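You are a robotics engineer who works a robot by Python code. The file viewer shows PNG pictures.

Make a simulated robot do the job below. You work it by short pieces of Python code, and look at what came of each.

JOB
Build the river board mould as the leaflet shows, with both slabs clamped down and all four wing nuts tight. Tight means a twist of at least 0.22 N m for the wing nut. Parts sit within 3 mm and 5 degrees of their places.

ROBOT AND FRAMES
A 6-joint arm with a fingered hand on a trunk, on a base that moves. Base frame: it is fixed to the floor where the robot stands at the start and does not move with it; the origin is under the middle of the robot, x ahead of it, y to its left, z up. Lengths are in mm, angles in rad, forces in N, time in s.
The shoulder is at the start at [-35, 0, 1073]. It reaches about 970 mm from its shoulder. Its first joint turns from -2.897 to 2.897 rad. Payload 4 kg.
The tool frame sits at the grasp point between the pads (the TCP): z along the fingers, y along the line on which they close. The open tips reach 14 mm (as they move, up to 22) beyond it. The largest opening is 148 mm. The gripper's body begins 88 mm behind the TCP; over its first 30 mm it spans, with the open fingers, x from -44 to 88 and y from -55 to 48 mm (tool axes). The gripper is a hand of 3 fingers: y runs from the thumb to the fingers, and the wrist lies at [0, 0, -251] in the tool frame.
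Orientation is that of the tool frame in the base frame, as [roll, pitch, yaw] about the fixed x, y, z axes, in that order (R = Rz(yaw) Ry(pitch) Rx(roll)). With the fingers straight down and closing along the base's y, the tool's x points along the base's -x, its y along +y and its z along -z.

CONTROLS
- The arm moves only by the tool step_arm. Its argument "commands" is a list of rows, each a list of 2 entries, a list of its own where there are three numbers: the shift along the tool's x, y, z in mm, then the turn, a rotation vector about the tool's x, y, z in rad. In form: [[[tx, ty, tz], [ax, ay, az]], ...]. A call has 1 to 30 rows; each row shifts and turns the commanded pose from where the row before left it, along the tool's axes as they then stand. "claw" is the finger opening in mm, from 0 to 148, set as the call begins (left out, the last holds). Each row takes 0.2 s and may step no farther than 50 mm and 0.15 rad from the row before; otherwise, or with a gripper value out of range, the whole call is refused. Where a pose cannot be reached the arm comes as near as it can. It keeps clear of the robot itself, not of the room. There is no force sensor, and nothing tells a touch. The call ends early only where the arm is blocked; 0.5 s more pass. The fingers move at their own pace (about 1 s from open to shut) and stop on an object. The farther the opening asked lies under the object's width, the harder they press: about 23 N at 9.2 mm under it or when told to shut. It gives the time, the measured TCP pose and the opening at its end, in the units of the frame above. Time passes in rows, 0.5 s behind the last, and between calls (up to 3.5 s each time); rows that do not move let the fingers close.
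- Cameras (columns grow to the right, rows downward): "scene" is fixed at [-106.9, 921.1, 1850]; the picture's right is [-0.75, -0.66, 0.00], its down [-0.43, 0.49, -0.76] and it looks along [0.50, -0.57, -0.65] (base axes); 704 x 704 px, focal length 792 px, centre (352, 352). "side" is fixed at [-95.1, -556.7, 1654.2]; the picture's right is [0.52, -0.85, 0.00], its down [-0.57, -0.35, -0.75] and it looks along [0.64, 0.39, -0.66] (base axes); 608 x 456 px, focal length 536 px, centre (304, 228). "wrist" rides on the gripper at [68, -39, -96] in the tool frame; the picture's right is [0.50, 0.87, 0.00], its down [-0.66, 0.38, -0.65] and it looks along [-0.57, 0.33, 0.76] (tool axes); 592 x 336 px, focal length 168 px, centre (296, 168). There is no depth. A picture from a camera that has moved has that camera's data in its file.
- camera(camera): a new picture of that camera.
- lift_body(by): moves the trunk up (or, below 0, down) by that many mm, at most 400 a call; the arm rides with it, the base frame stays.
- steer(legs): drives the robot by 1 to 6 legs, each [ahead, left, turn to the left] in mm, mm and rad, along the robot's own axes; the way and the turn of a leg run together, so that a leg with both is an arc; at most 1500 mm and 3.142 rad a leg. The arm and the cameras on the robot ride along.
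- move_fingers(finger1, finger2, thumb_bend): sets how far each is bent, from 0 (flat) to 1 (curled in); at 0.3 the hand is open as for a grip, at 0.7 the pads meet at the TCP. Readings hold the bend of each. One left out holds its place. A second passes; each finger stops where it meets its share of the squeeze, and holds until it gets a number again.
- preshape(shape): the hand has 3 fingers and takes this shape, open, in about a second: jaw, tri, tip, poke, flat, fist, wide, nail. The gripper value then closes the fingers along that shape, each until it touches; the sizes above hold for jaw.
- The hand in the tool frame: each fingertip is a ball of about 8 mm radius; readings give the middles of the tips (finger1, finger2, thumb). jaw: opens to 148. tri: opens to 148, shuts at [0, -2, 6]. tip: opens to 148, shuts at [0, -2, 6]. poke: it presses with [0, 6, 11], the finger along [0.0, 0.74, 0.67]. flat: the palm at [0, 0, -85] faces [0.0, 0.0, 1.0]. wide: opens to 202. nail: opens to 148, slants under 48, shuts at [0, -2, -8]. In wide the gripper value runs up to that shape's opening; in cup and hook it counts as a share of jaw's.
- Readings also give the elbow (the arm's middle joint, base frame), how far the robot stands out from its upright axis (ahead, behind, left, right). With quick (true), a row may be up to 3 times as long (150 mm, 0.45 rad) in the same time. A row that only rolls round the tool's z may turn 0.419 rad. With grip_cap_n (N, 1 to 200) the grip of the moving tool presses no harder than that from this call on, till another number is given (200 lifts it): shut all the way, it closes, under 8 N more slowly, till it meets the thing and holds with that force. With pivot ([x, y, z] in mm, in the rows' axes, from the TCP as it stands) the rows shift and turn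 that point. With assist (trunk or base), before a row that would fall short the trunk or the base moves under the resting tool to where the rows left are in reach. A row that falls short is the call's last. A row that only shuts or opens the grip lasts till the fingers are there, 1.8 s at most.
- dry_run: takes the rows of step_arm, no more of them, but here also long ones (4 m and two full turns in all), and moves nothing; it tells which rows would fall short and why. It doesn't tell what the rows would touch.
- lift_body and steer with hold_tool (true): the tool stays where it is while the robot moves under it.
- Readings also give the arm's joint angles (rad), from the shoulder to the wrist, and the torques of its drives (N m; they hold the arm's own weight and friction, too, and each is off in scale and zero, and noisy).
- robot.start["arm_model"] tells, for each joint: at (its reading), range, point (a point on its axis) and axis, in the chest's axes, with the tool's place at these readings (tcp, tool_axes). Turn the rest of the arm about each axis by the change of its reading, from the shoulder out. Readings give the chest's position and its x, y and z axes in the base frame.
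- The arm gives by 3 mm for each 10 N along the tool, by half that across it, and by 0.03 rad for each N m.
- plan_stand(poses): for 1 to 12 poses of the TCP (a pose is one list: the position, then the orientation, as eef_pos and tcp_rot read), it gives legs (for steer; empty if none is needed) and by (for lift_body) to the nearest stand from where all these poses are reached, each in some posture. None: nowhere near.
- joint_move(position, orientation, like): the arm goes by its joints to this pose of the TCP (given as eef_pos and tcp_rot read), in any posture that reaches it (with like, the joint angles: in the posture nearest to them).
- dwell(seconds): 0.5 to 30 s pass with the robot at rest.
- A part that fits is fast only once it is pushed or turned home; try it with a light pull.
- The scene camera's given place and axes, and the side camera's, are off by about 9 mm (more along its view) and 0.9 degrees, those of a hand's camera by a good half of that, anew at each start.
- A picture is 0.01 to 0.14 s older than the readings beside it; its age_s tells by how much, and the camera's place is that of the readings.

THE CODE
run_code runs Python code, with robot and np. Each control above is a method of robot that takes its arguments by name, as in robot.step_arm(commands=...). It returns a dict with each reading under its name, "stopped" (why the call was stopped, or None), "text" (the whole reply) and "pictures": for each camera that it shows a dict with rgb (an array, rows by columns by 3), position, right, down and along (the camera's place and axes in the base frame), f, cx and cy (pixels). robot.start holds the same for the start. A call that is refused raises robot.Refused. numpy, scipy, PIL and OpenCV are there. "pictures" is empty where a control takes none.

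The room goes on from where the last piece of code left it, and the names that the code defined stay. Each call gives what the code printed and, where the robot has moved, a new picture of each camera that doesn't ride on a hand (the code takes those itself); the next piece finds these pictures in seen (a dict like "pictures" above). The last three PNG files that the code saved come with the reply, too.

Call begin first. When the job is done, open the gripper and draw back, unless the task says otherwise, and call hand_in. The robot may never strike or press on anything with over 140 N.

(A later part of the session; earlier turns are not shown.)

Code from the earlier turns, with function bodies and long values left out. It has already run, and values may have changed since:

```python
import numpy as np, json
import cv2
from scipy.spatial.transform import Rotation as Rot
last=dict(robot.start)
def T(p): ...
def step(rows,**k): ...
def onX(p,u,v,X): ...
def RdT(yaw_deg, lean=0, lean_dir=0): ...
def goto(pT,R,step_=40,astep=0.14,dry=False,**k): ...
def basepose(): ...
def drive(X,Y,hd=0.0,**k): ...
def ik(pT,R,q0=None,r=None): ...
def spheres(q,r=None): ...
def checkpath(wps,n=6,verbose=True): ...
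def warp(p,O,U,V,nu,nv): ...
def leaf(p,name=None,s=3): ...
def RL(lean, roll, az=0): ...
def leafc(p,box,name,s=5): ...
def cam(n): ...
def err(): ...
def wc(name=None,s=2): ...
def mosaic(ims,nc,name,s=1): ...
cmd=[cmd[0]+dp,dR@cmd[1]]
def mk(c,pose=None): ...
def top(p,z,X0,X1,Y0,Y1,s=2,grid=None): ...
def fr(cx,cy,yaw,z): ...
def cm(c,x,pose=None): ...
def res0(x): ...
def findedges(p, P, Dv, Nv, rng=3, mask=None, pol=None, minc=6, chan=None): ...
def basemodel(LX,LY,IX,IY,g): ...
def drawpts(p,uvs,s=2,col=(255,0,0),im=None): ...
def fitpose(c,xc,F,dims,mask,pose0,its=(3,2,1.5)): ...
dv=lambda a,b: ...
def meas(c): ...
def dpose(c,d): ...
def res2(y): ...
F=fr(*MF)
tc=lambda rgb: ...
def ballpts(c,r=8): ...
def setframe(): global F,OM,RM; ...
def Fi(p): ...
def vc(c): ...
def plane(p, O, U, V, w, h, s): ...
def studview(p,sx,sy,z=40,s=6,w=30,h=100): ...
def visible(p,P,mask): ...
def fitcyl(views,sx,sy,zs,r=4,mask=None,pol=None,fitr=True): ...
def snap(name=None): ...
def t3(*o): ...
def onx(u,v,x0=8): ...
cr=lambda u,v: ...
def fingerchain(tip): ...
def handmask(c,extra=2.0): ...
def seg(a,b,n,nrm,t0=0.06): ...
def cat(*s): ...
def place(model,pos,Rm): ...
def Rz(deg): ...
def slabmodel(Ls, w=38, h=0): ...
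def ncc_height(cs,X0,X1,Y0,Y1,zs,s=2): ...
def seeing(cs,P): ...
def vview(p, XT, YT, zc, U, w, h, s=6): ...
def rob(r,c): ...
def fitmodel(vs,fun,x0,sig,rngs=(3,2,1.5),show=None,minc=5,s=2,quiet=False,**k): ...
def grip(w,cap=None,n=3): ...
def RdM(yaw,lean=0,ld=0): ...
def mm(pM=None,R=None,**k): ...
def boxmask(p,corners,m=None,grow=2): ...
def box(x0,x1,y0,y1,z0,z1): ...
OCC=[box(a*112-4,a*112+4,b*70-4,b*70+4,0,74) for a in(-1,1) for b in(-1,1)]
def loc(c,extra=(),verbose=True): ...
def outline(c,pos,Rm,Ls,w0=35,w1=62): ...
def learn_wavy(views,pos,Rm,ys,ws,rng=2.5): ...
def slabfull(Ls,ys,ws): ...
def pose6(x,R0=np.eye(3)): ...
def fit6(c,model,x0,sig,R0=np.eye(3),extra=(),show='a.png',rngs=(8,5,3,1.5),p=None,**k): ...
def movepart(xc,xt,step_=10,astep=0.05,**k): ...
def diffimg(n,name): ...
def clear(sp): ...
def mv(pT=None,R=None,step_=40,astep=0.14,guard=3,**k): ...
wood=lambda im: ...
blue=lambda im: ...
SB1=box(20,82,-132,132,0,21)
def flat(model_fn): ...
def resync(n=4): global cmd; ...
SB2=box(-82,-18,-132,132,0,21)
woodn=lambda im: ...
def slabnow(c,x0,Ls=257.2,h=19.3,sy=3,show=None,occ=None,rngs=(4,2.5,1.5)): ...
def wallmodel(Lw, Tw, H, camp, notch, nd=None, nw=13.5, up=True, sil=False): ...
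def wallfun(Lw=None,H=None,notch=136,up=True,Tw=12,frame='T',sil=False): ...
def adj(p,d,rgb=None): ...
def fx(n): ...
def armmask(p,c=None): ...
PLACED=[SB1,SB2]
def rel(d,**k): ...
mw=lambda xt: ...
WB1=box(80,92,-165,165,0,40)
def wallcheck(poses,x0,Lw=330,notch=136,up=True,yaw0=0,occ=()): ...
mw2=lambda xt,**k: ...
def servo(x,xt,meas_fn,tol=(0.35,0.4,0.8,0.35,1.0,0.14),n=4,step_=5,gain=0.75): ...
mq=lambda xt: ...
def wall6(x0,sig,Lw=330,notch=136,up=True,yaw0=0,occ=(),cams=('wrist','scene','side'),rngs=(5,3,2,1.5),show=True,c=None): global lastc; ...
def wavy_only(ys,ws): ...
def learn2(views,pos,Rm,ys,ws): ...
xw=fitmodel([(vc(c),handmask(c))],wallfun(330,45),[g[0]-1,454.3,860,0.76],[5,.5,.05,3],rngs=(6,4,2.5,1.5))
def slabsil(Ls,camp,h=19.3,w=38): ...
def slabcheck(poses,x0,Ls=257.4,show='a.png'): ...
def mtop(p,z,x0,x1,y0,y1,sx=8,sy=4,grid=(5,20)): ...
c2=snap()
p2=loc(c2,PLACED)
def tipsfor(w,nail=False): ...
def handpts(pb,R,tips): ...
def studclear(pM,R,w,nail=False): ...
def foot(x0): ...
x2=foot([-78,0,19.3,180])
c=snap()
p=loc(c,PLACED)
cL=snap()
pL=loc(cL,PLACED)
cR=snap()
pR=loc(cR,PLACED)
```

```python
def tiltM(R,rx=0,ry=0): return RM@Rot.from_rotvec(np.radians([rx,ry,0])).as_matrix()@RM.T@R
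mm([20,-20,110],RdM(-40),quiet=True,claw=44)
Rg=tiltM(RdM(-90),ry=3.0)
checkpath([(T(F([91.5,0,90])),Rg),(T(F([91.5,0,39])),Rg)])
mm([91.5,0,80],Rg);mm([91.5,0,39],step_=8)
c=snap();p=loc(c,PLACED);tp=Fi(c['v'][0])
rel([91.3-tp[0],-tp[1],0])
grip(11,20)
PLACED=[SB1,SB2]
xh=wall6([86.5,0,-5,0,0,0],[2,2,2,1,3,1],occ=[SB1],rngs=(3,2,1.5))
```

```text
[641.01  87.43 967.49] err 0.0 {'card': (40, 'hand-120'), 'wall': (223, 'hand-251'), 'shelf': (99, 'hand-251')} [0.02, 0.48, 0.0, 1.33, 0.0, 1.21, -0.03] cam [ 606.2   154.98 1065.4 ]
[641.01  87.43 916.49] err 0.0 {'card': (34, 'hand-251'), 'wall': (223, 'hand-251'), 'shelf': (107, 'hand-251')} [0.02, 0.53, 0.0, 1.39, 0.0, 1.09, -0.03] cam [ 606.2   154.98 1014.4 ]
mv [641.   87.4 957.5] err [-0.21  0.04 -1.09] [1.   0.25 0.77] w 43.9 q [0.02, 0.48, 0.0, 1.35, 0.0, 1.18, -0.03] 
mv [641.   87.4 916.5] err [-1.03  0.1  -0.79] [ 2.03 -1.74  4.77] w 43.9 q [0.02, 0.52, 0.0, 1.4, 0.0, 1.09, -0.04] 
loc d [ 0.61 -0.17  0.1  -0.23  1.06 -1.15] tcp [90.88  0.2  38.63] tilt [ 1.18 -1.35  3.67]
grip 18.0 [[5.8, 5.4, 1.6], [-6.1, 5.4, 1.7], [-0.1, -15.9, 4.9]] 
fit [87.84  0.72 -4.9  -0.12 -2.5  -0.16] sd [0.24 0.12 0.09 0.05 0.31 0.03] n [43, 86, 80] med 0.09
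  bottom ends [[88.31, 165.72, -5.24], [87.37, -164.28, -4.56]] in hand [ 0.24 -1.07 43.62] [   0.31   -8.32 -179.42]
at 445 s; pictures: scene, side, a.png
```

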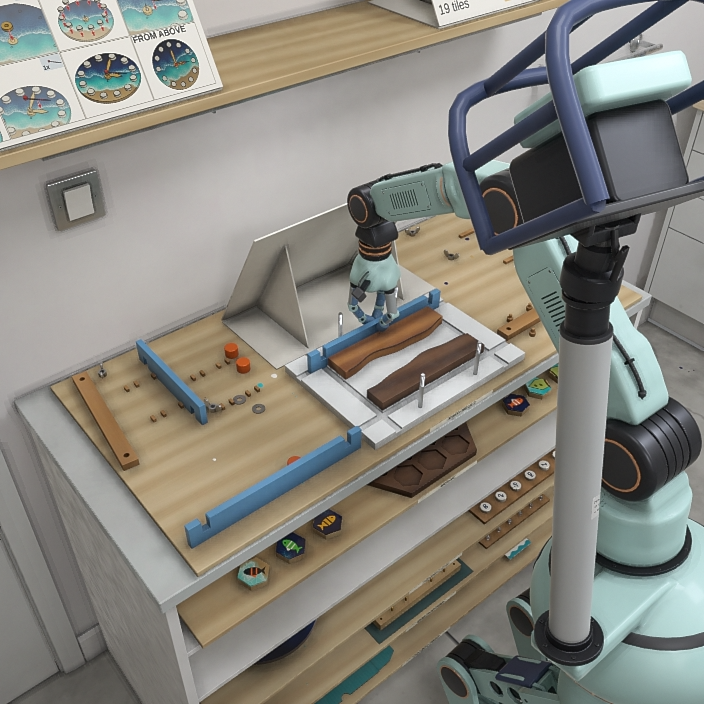

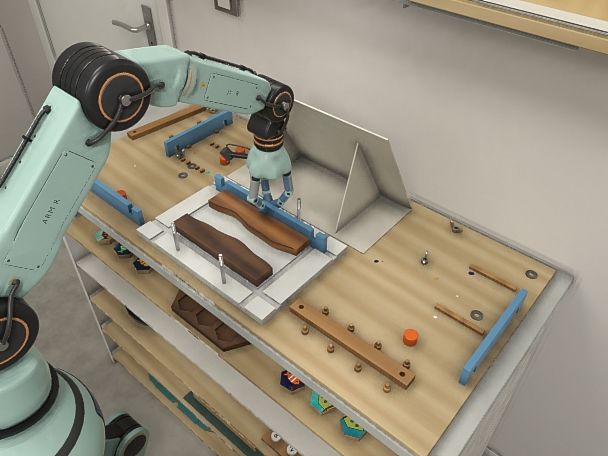

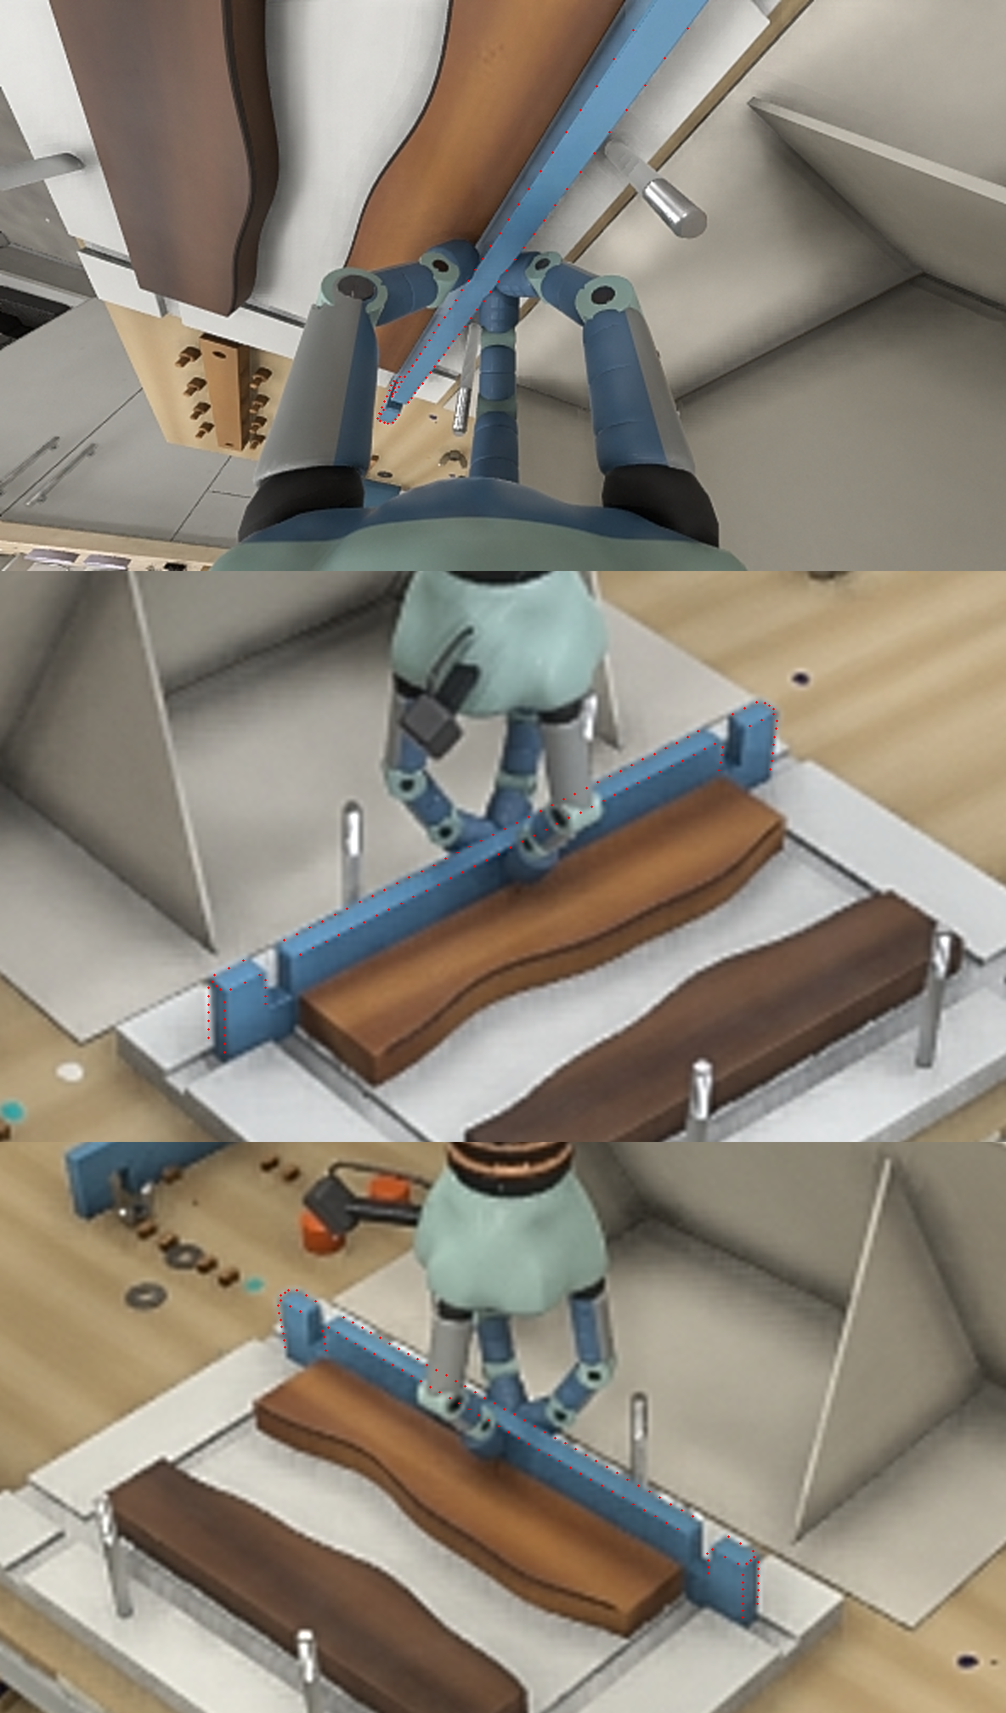

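```python
rel([0.5,0,9],step_=2);rel([0.5,0,19],step_=4)
xh=wall6([87.5,0,23,0,-1,0],[2,2,2,1,3,1],occ=[SB1],rngs=(4,3,2,1.5))
```

```text
fit [88.69 -0.01 22.35  0.17 -1.95  0.02] sd [0.14 0.11 0.09 0.04 0.18 0.02] n [55, 88, 74] med 0.093
  bottom ends [[88.61, 164.99, 22.84], [88.76, -165.01, 21.86]] in hand [ 0.22 -1.52 43.72] [  -0.11   -7.62 -179.65]
at 447 s; pictures: scene, side, a.png
```

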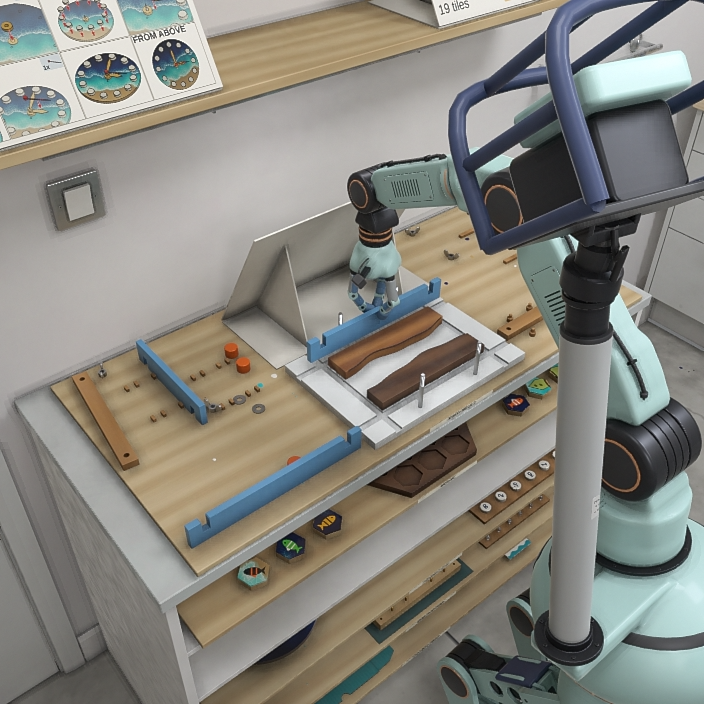

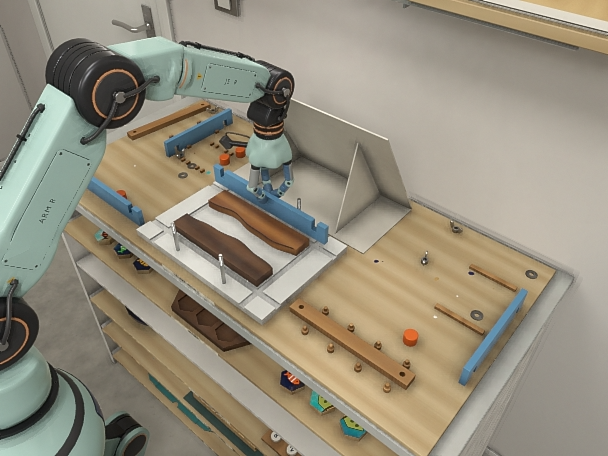

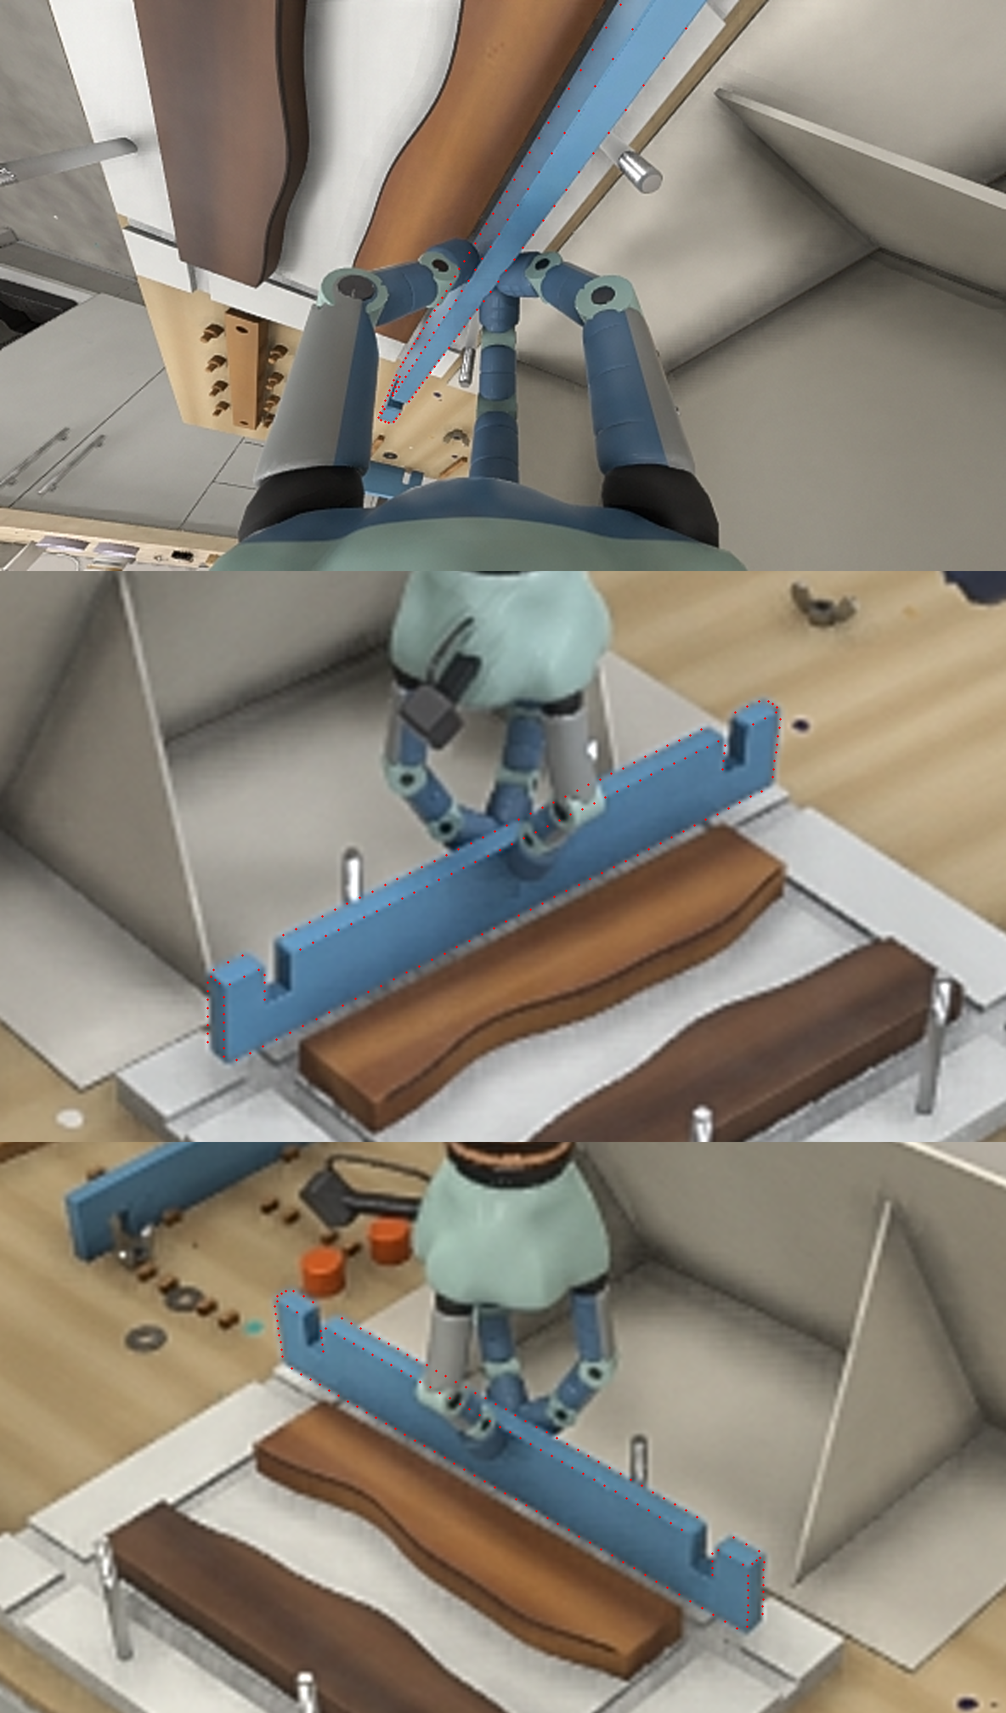

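```python
def sethold(x,c,yaw0=0):
    global HOLD
    pos,Rm=pose6(np.array(x,float));tp,tR=c['v'];HOLD=(tR.T@(pos-tp),tR.T@Rm,yaw0)
def held(xt=None,half=(7,166,46),verbose=True):
    c=snap();tp,tR=c['m'];pos=tp+tR@HOLD[0];Rm=tR@HOLD[1]@Rz(HOLD[2])
    wb=Fi(box(-half[0],half[0],-half[1],half[1],-1,half[2])@Rm.T+pos);loc(c,PLACED+[wb],verbose=False)
    tp,tR=c['v'];pos=tp+tR@HOLD[0];x=np.r_[Fi(pos),np.degrees(Rot.from_matrix(RM.T@tR@HOLD[1]).as_rotvec())]
    if verbose: print('held',x,'lag z',round(float(tp[2]-cmd[0][2]),2),'vis-read',np.round((tp-c['m'][0])@RM,1).tolist(),'tq',last['joint torques'][1],last['joint torques'][3])
    return x
def descend(x,zt,st=1.6,lagmax=1.8,meas_fn=held):
    for i in range(14):
        z0=x[2];rel([0,0,-st],step_=2);x=meas_fn()
        if i==0: zc=z0-st
        else: zc-=st
        if x[2]-zc>lagmax or x[2]<zt-1: break
    return x
sethold(xh,lastc)
xh=servo(xh,[86.4,0,3,0,0,0],held,n=5,tol=(0.35,0.35,1,.4,1.2,.15))
```

```text
held [87.04 -0.21  3.15 -0.02 -0.27  0.01] lag z -0.87 vis-read [0.8, 1.3, 0.3] tq -24.6 -10.02
held [85.32 -0.24  2.95  0.31  0.15 -0.02] lag z -1.11 vis-read [0.1, -0.0, -0.8] tq -24.83 -11.28
held [86.58  0.29  3.23  0.29  0.1   0.01] lag z -0.82 vis-read [0.4, 0.3, -0.4] tq -24.39 -10.87
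at 450 s; pictures: scene, side
```

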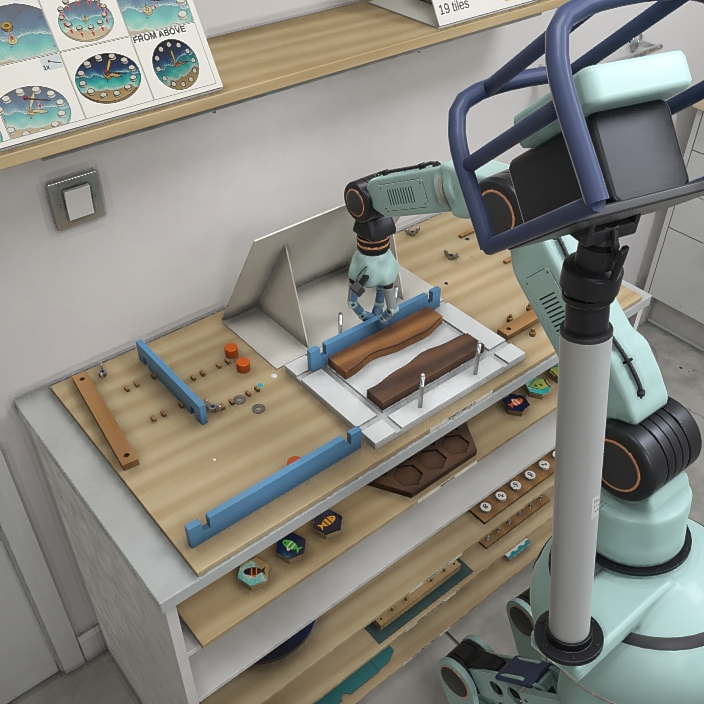

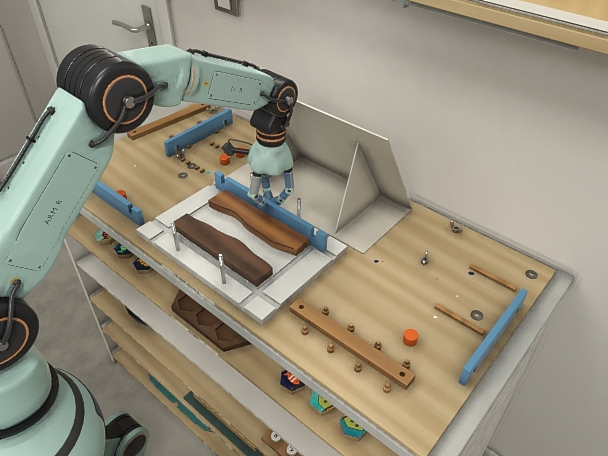

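```python
rel([-0.3,-0.1,0])
xh=descend(xh,-5)
x=wall6([86.3,0,xh[2],0,0,0],[2,2,2,1,.5,1],occ=[SB1],rngs=(3,2,1.5))
```

```text
held [86.82  0.03  2.34  0.31  0.08  0.01] lag z -0.11 vis-read [-0.1, 0.7, 0.3] tq -24.98 -10.46
held [86.28  0.41  0.31  0.32  0.12 -0.03] lag z -0.55 vis-read [1.1, -0.9, 0.4] tq -26.08 -10.2
held [86.39  0.46 -1.14  0.33  0.11 -0.02] lag z -0.4 vis-read [-0.2, -0.8, 0.3] tq -25.4 -10.12
held [85.35 -0.05 -2.93  0.31 -0.02  0.01] lag z -0.58 vis-read [0.2, 0.5, 0.0] tq -25.22 -8.56
held [85.64 -0.02 -4.31  0.31  0.    0.03] lag z -0.36 vis-read [0.8, 0.3, 0.4] tq -24.88 -9.56
held [85.89 -0.1  -4.96  0.3   0.02  0.01] lag z 0.59 vis-read [0.5, 0.3, -0.1] tq -21.95 -9.04
held [85.94 -0.08 -5.31  0.31  0.03  0.01] lag z 1.84 vis-read [0.1, 0.1, -0.6] tq -19.58 -7.05
fit [86.7  -0.18 -5.13 -0.07 -0.85 -0.07] sd [0.22 0.12 0.09 0.05 0.29 0.03] n [34, 79, 76] med 0.098
  bottom ends [[86.9, 164.82, -5.34], [86.51, -165.18, -4.92]] in hand [ 0.13 -0.78 43.47] [   0.48   -8.99 -179.49]
at 455 s; pictures: scene, side, a.png
```

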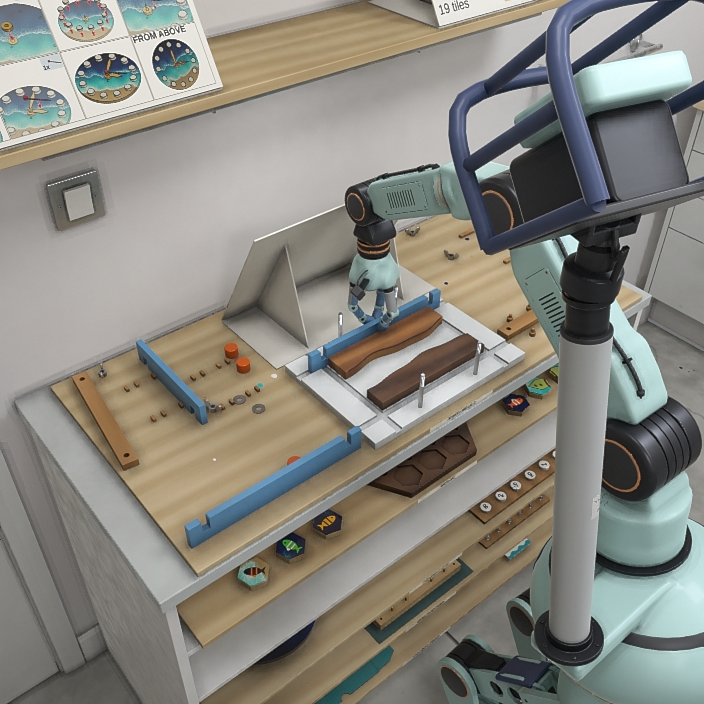

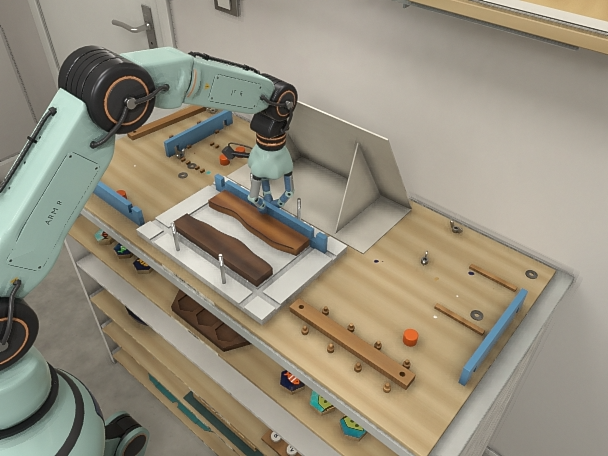

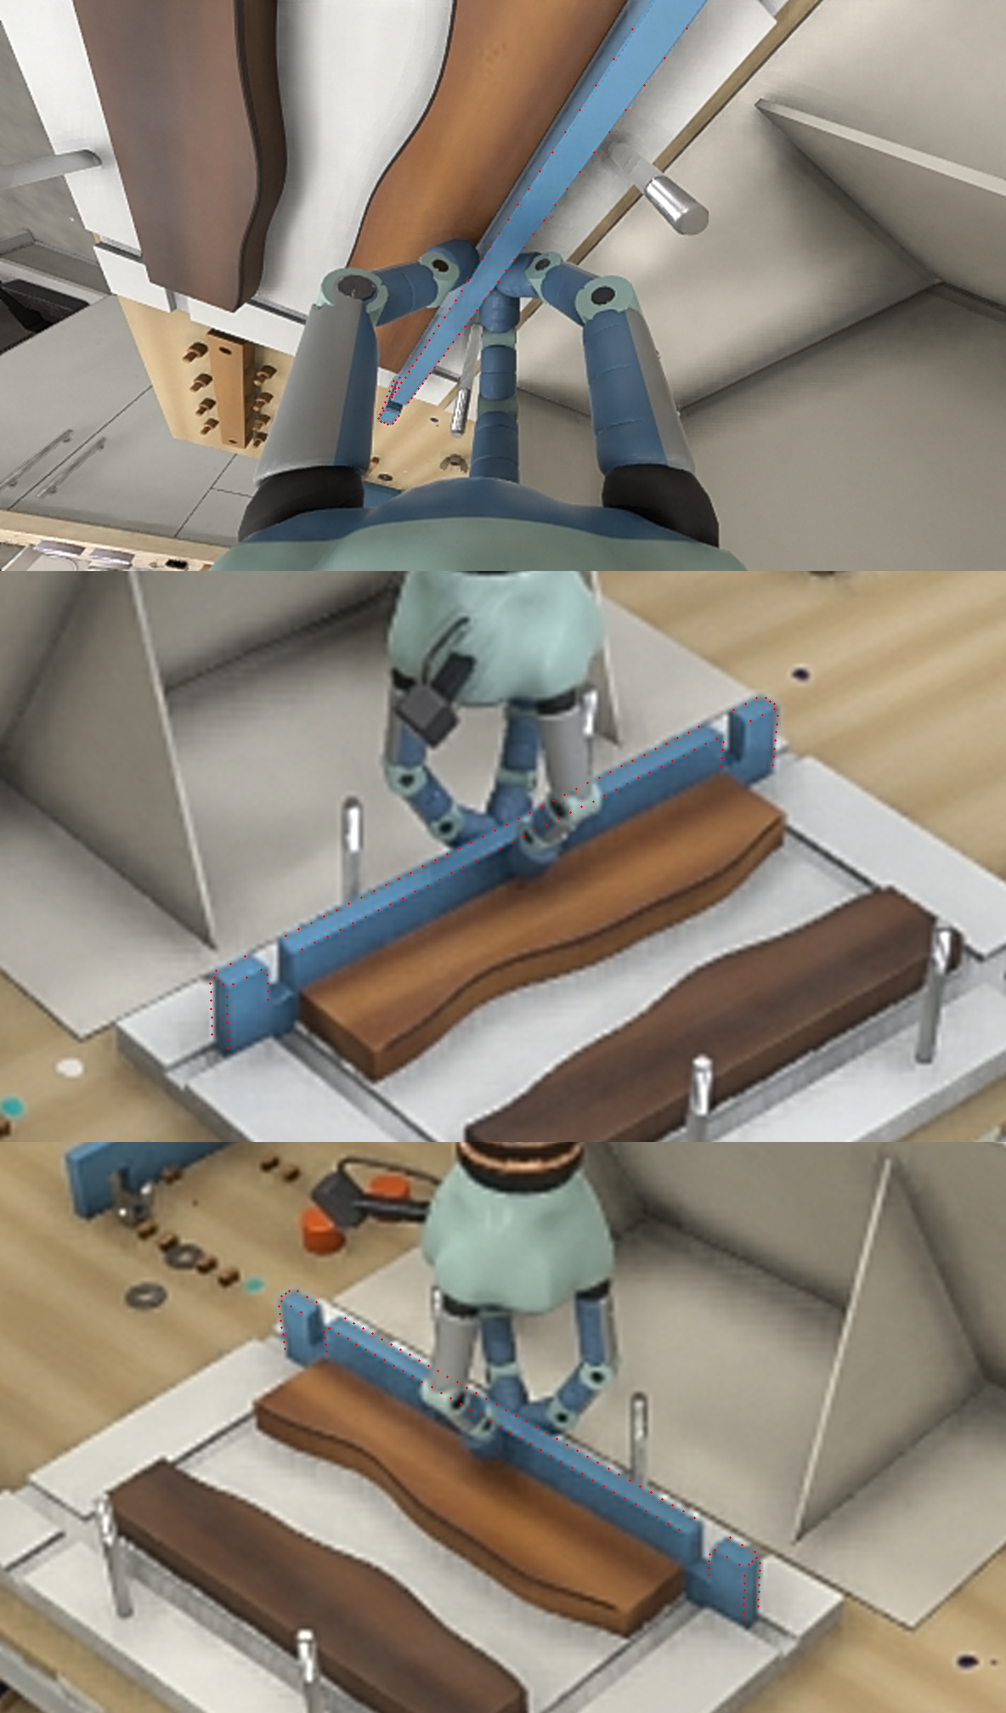

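```python
rel([0,0,2],step_=2);grip(24);grip(46)
rel([0,0,45],step_=10);PLACED=[SB1,SB2,WB1]
mm([40,0,130],RdM(-90))
yw=xw[3]-90;g=xw[:3]+Rz(yw)@[0,5.0,0]
mv([g[0],g[1],1005],RdT(yw));mv([g[0],g[1],950]);mv([g[0],g[1],903],step_=10)
c=snap();xq=fitmodel([(vc(c),handmask(c))],wallfun(330,45),xw[:4],[2,.3,.05,1]);tp=T(c['m'][0]);print(tp)
off=(xq[:3]+Rz(yw)@[0,5.0,0]-tp)*[1,1,0];off[2]=903-tp[2];print(off)
assert np.linalg.norm(off)<5
mv(T(cmd[0])+off,quiet=True)
grip(11,20)
mv(T(cmd[0])+[0,0,25],step_=5);print(last['fingertips'])
mv([g[0],g[1],1015],step_=15)
mm([-81,0,135],tiltM(RdM(-90),ry=3.5),step_=25)
mm([-81,0,72],step_=10)
xh=wall6([-86,0,29,0,0,0],[4,3,3,1,4,1.5],occ=[SB2])
```

```text
grip 21.9 [[7.1, 7.7, 1.6], [-8.2, 7.6, 1.7], [-0.4, -19.7, 6.1]] 
grip 46.1 [[26.2, 15.0, 6.2], [-27.5, 14.8, 6.5], [-0.1, -31.1, 6.2]] 
mv [ 589.5   86.7 1007.5] err [-1.7   0.71  0.71] [-1.96 -2.62  2.77] w 46.2 q [0.02, 0.26, 0.0, 1.57, 0.0, 1.13, -0.04] 
mv [ 445.4  453.5 1005. ] err [-2.73 -0.41  3.4 ] [-5.02  1.53  3.32] w 46.2 q [-0.82, 0.31, 0.0, 1.57, -0.15, 1.14, 0.86] 
mv [445.4 453.5 950. ] err [-2.3  -0.54  0.8 ] [-1.02  1.58  6.32] w 46.2 q [-0.8, 0.36, 0.0, 1.66, -0.15, 1.0, 0.86] 
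mv [445.4 453.5 903. ] err [-2.01  0.12 -0.1 ] [-1.02  1.58  6.32] w 46.2 q [-0.78, 0.43, 0.0, 1.7, -0.16, 0.89, 0.87] 
fit [441.95 453.15 859.98   0.56] sd [0.03 0.27 0.05 0.01] n [109] med 0.106
[442.98 452.99 903.45]
[ 3.97  0.22 -0.45]
grip 17.0 [[6.4, 5.8, 3.2], [-5.9, 5.7, 2.2], [-0.5, -15.3, 4.4]] 
mv [449.4 453.7 927.5] err [-1.49 -0.84 -0.55] [-1.02  1.58  6.32] w 17.0 q [-0.78, 0.4, 0.0, 1.67, -0.16, 0.95, 0.86] 
[[6.4, 5.8, 3.2], [-5.9, 5.7, 2.2], [-0.5, -15.3, 4.4]]
mv [ 445.4  453.5 1015. ] err [-2.93  0.16  0.8 ] [-1.02  1.58  6.32] w 17.0 q [-0.82, 0.3, 0.0, 1.56, -0.14, 1.16, 0.85] 
mv [ 468.5   85.2 1012.5] err [-3.17 -0.99 -0.99] [ 3.01 -0.45  5.77] w 16.2 q [0.04, -0.01, 0.0, 1.95, 0.01, 1.08, -0.06] 
mv [468.5  85.2 949.5] err [-2.56 -0.99 -0.39] [ 1.04 -2.48  4.77] w 16.3 q [0.04, 0.08, 0.0, 2.04, 0.0, 0.91, -0.05] 
fit [-88.99  -0.03  32.08  -0.43  -0.27   0.08] sd [0.04 0.1  0.09 0.05 0.05 0.02] n [73, 112, 99] med 0.147
  bottom ends [[-89.22, 164.96, 30.85], [-88.76, -165.03, 33.31]] in hand [ 1.28 -2.94 39.51] [   0.61   -5.67 -179.7 ]
at 474 s; pictures: scene, side, a.png
```

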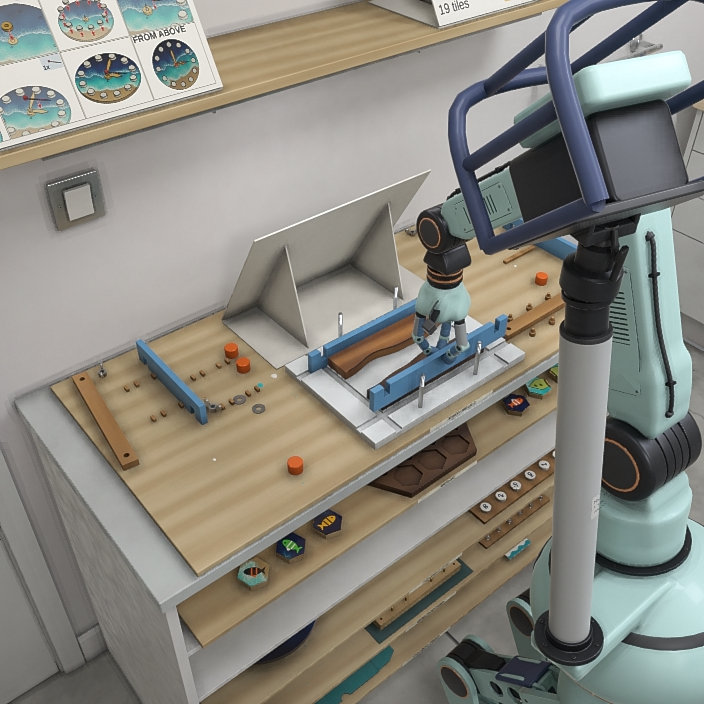

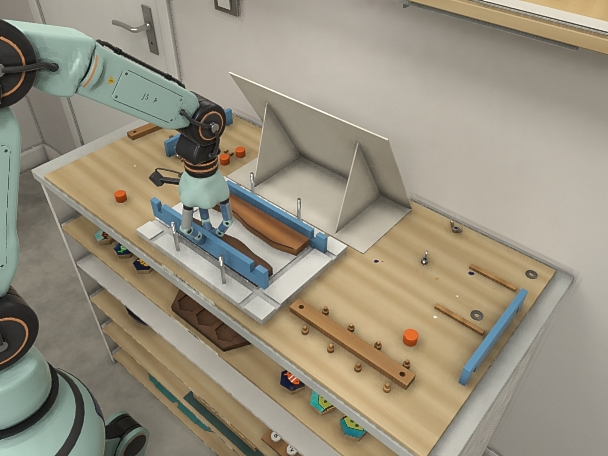

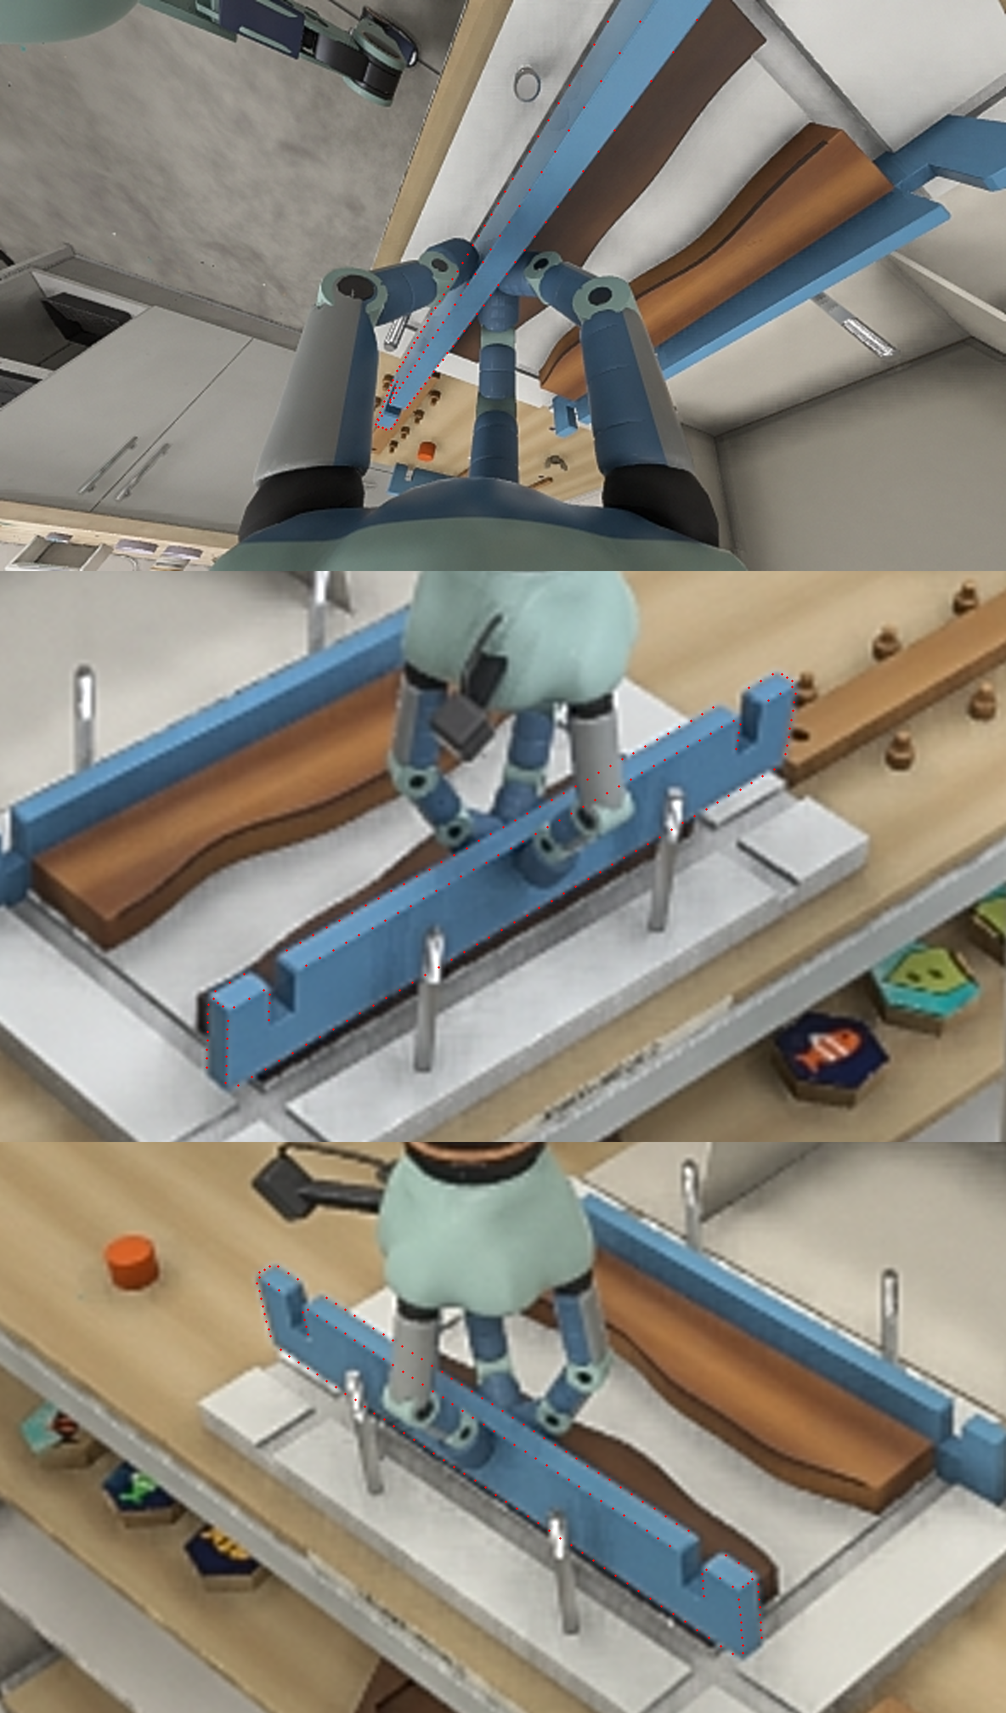

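```python
sethold(xh,lastc)
xh=servo(xh,[-86.8,0,23,0,0,0],held,n=2,tol=(0.7,0.7,1,.4,1.2,.2))
xh=servo(xh,[-86.2,0,3,0,0,0],held,n=5,tol=(0.35,0.4,1,.4,1.2,.15))
x=wall6(xh,[2,2,2,1,2,1],occ=[SB2],rngs=(3,2,1.5),show=False)
```

```text
held [-87.5    0.43  23.54  -0.4   -0.09   0.09] lag z -0.13 vis-read [0.9, 0.9, -0.1] tq -14.74 -8.9
held [-86.72   0.77  23.54   0.33  -0.04   0.14] lag z -0.15 vis-read [-0.2, 0.2, -0.4] tq -15.18 -9.55
held [-87.2   -0.82   3.1    0.35  -0.1    0.13] lag z -0.05 vis-read [0.7, 0.7, -0.9] tq -15.5 -8.99
held [-86.33   0.15   2.56   0.32  -0.09   0.12] lag z -0.59 vis-read [0.2, 0.6, -1.1] tq -15.88 -9.28
fit [-86.25  -0.42   2.71   0.07  -0.25  -0.05] sd [0.04 0.11 0.09 0.05 0.05 0.02] n [73, 117, 97] med 0.122
  bottom ends [[-86.11, 164.58, 2.93], [-86.38, -165.42, 2.5]] in hand [ 0.7  -2.88 39.33] [   0.99   -5.92 -179.52]
at 478 s; pictures: scene, side
```

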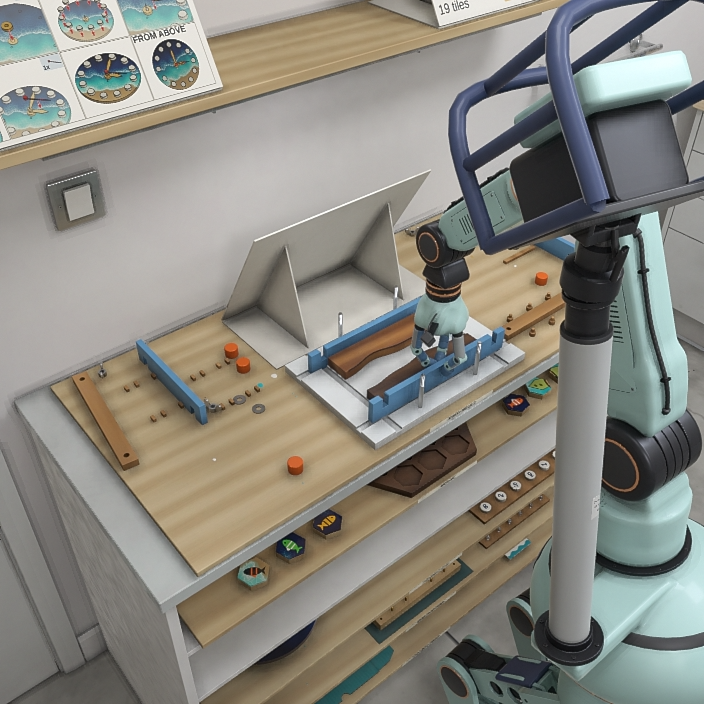

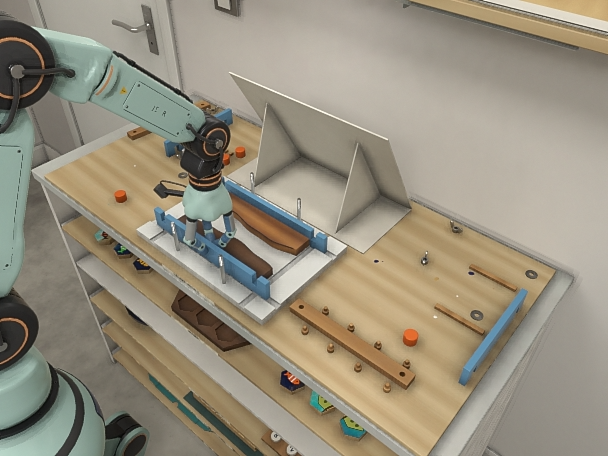

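```python
rel([0.2,0.3,0]); xh=descend(xh,-5)
print(xh)
r=wall6([-86,0,xh[2],0,0,0],[2,2,2,1,.5,1],occ=[SB2],rngs=(3,2,1.5))
print(r)
```

```text
held [-85.18   0.14   1.87   0.38  -0.1    0.1 ] lag z 0.33 vis-read [0.2, 0.1, 0.1] tq -16.28 -8.56
held [-85.36   0.22  -1.04   0.31  -0.08   0.14] lag z -0.99 vis-read [0.3, -0.4, 0.1] tq -15.98 -9.29
held [-85.37   0.06  -2.65   0.37  -0.2    0.15] lag z -0.99 vis-read [0.7, 0.1, 0.3] tq -16.41 -8.8
held [-85.39  -0.01  -3.96   0.44  -0.14   0.11] lag z -0.7 vis-read [0.3, -0.2, -0.8] tq -17.08 -8.76
held [-85.34   0.04  -4.06   0.4   -0.14   0.11] lag z 0.8 vis-read [0.4, -0.1, -0.6] tq -13.8 -7.1
held [-85.24   0.4   -4.92   0.29  -0.2    0.11] lag z 1.55 vis-read [0.1, 0.3, 0.1] tq -12.63 -7.16
[-85.24   0.4   -4.92   0.29  -0.2    0.11]
fit [-84.72   0.17  -4.05  -0.1   -1.14  -0.05] sd [0.19 0.12 0.13 0.06 0.25 0.03] n [49, 72, 64] med 0.146
  bottom ends [[-84.57, 165.17, -4.33], [-84.87, -164.83, -3.77]] in hand [ 1.03 -2.48 38.57] [   1.2    -7.13 -179.47]
[-84.72   0.17  -4.05  -0.1   -1.14  -0.05]
at 482 s; pictures: scene, side, a.png
```

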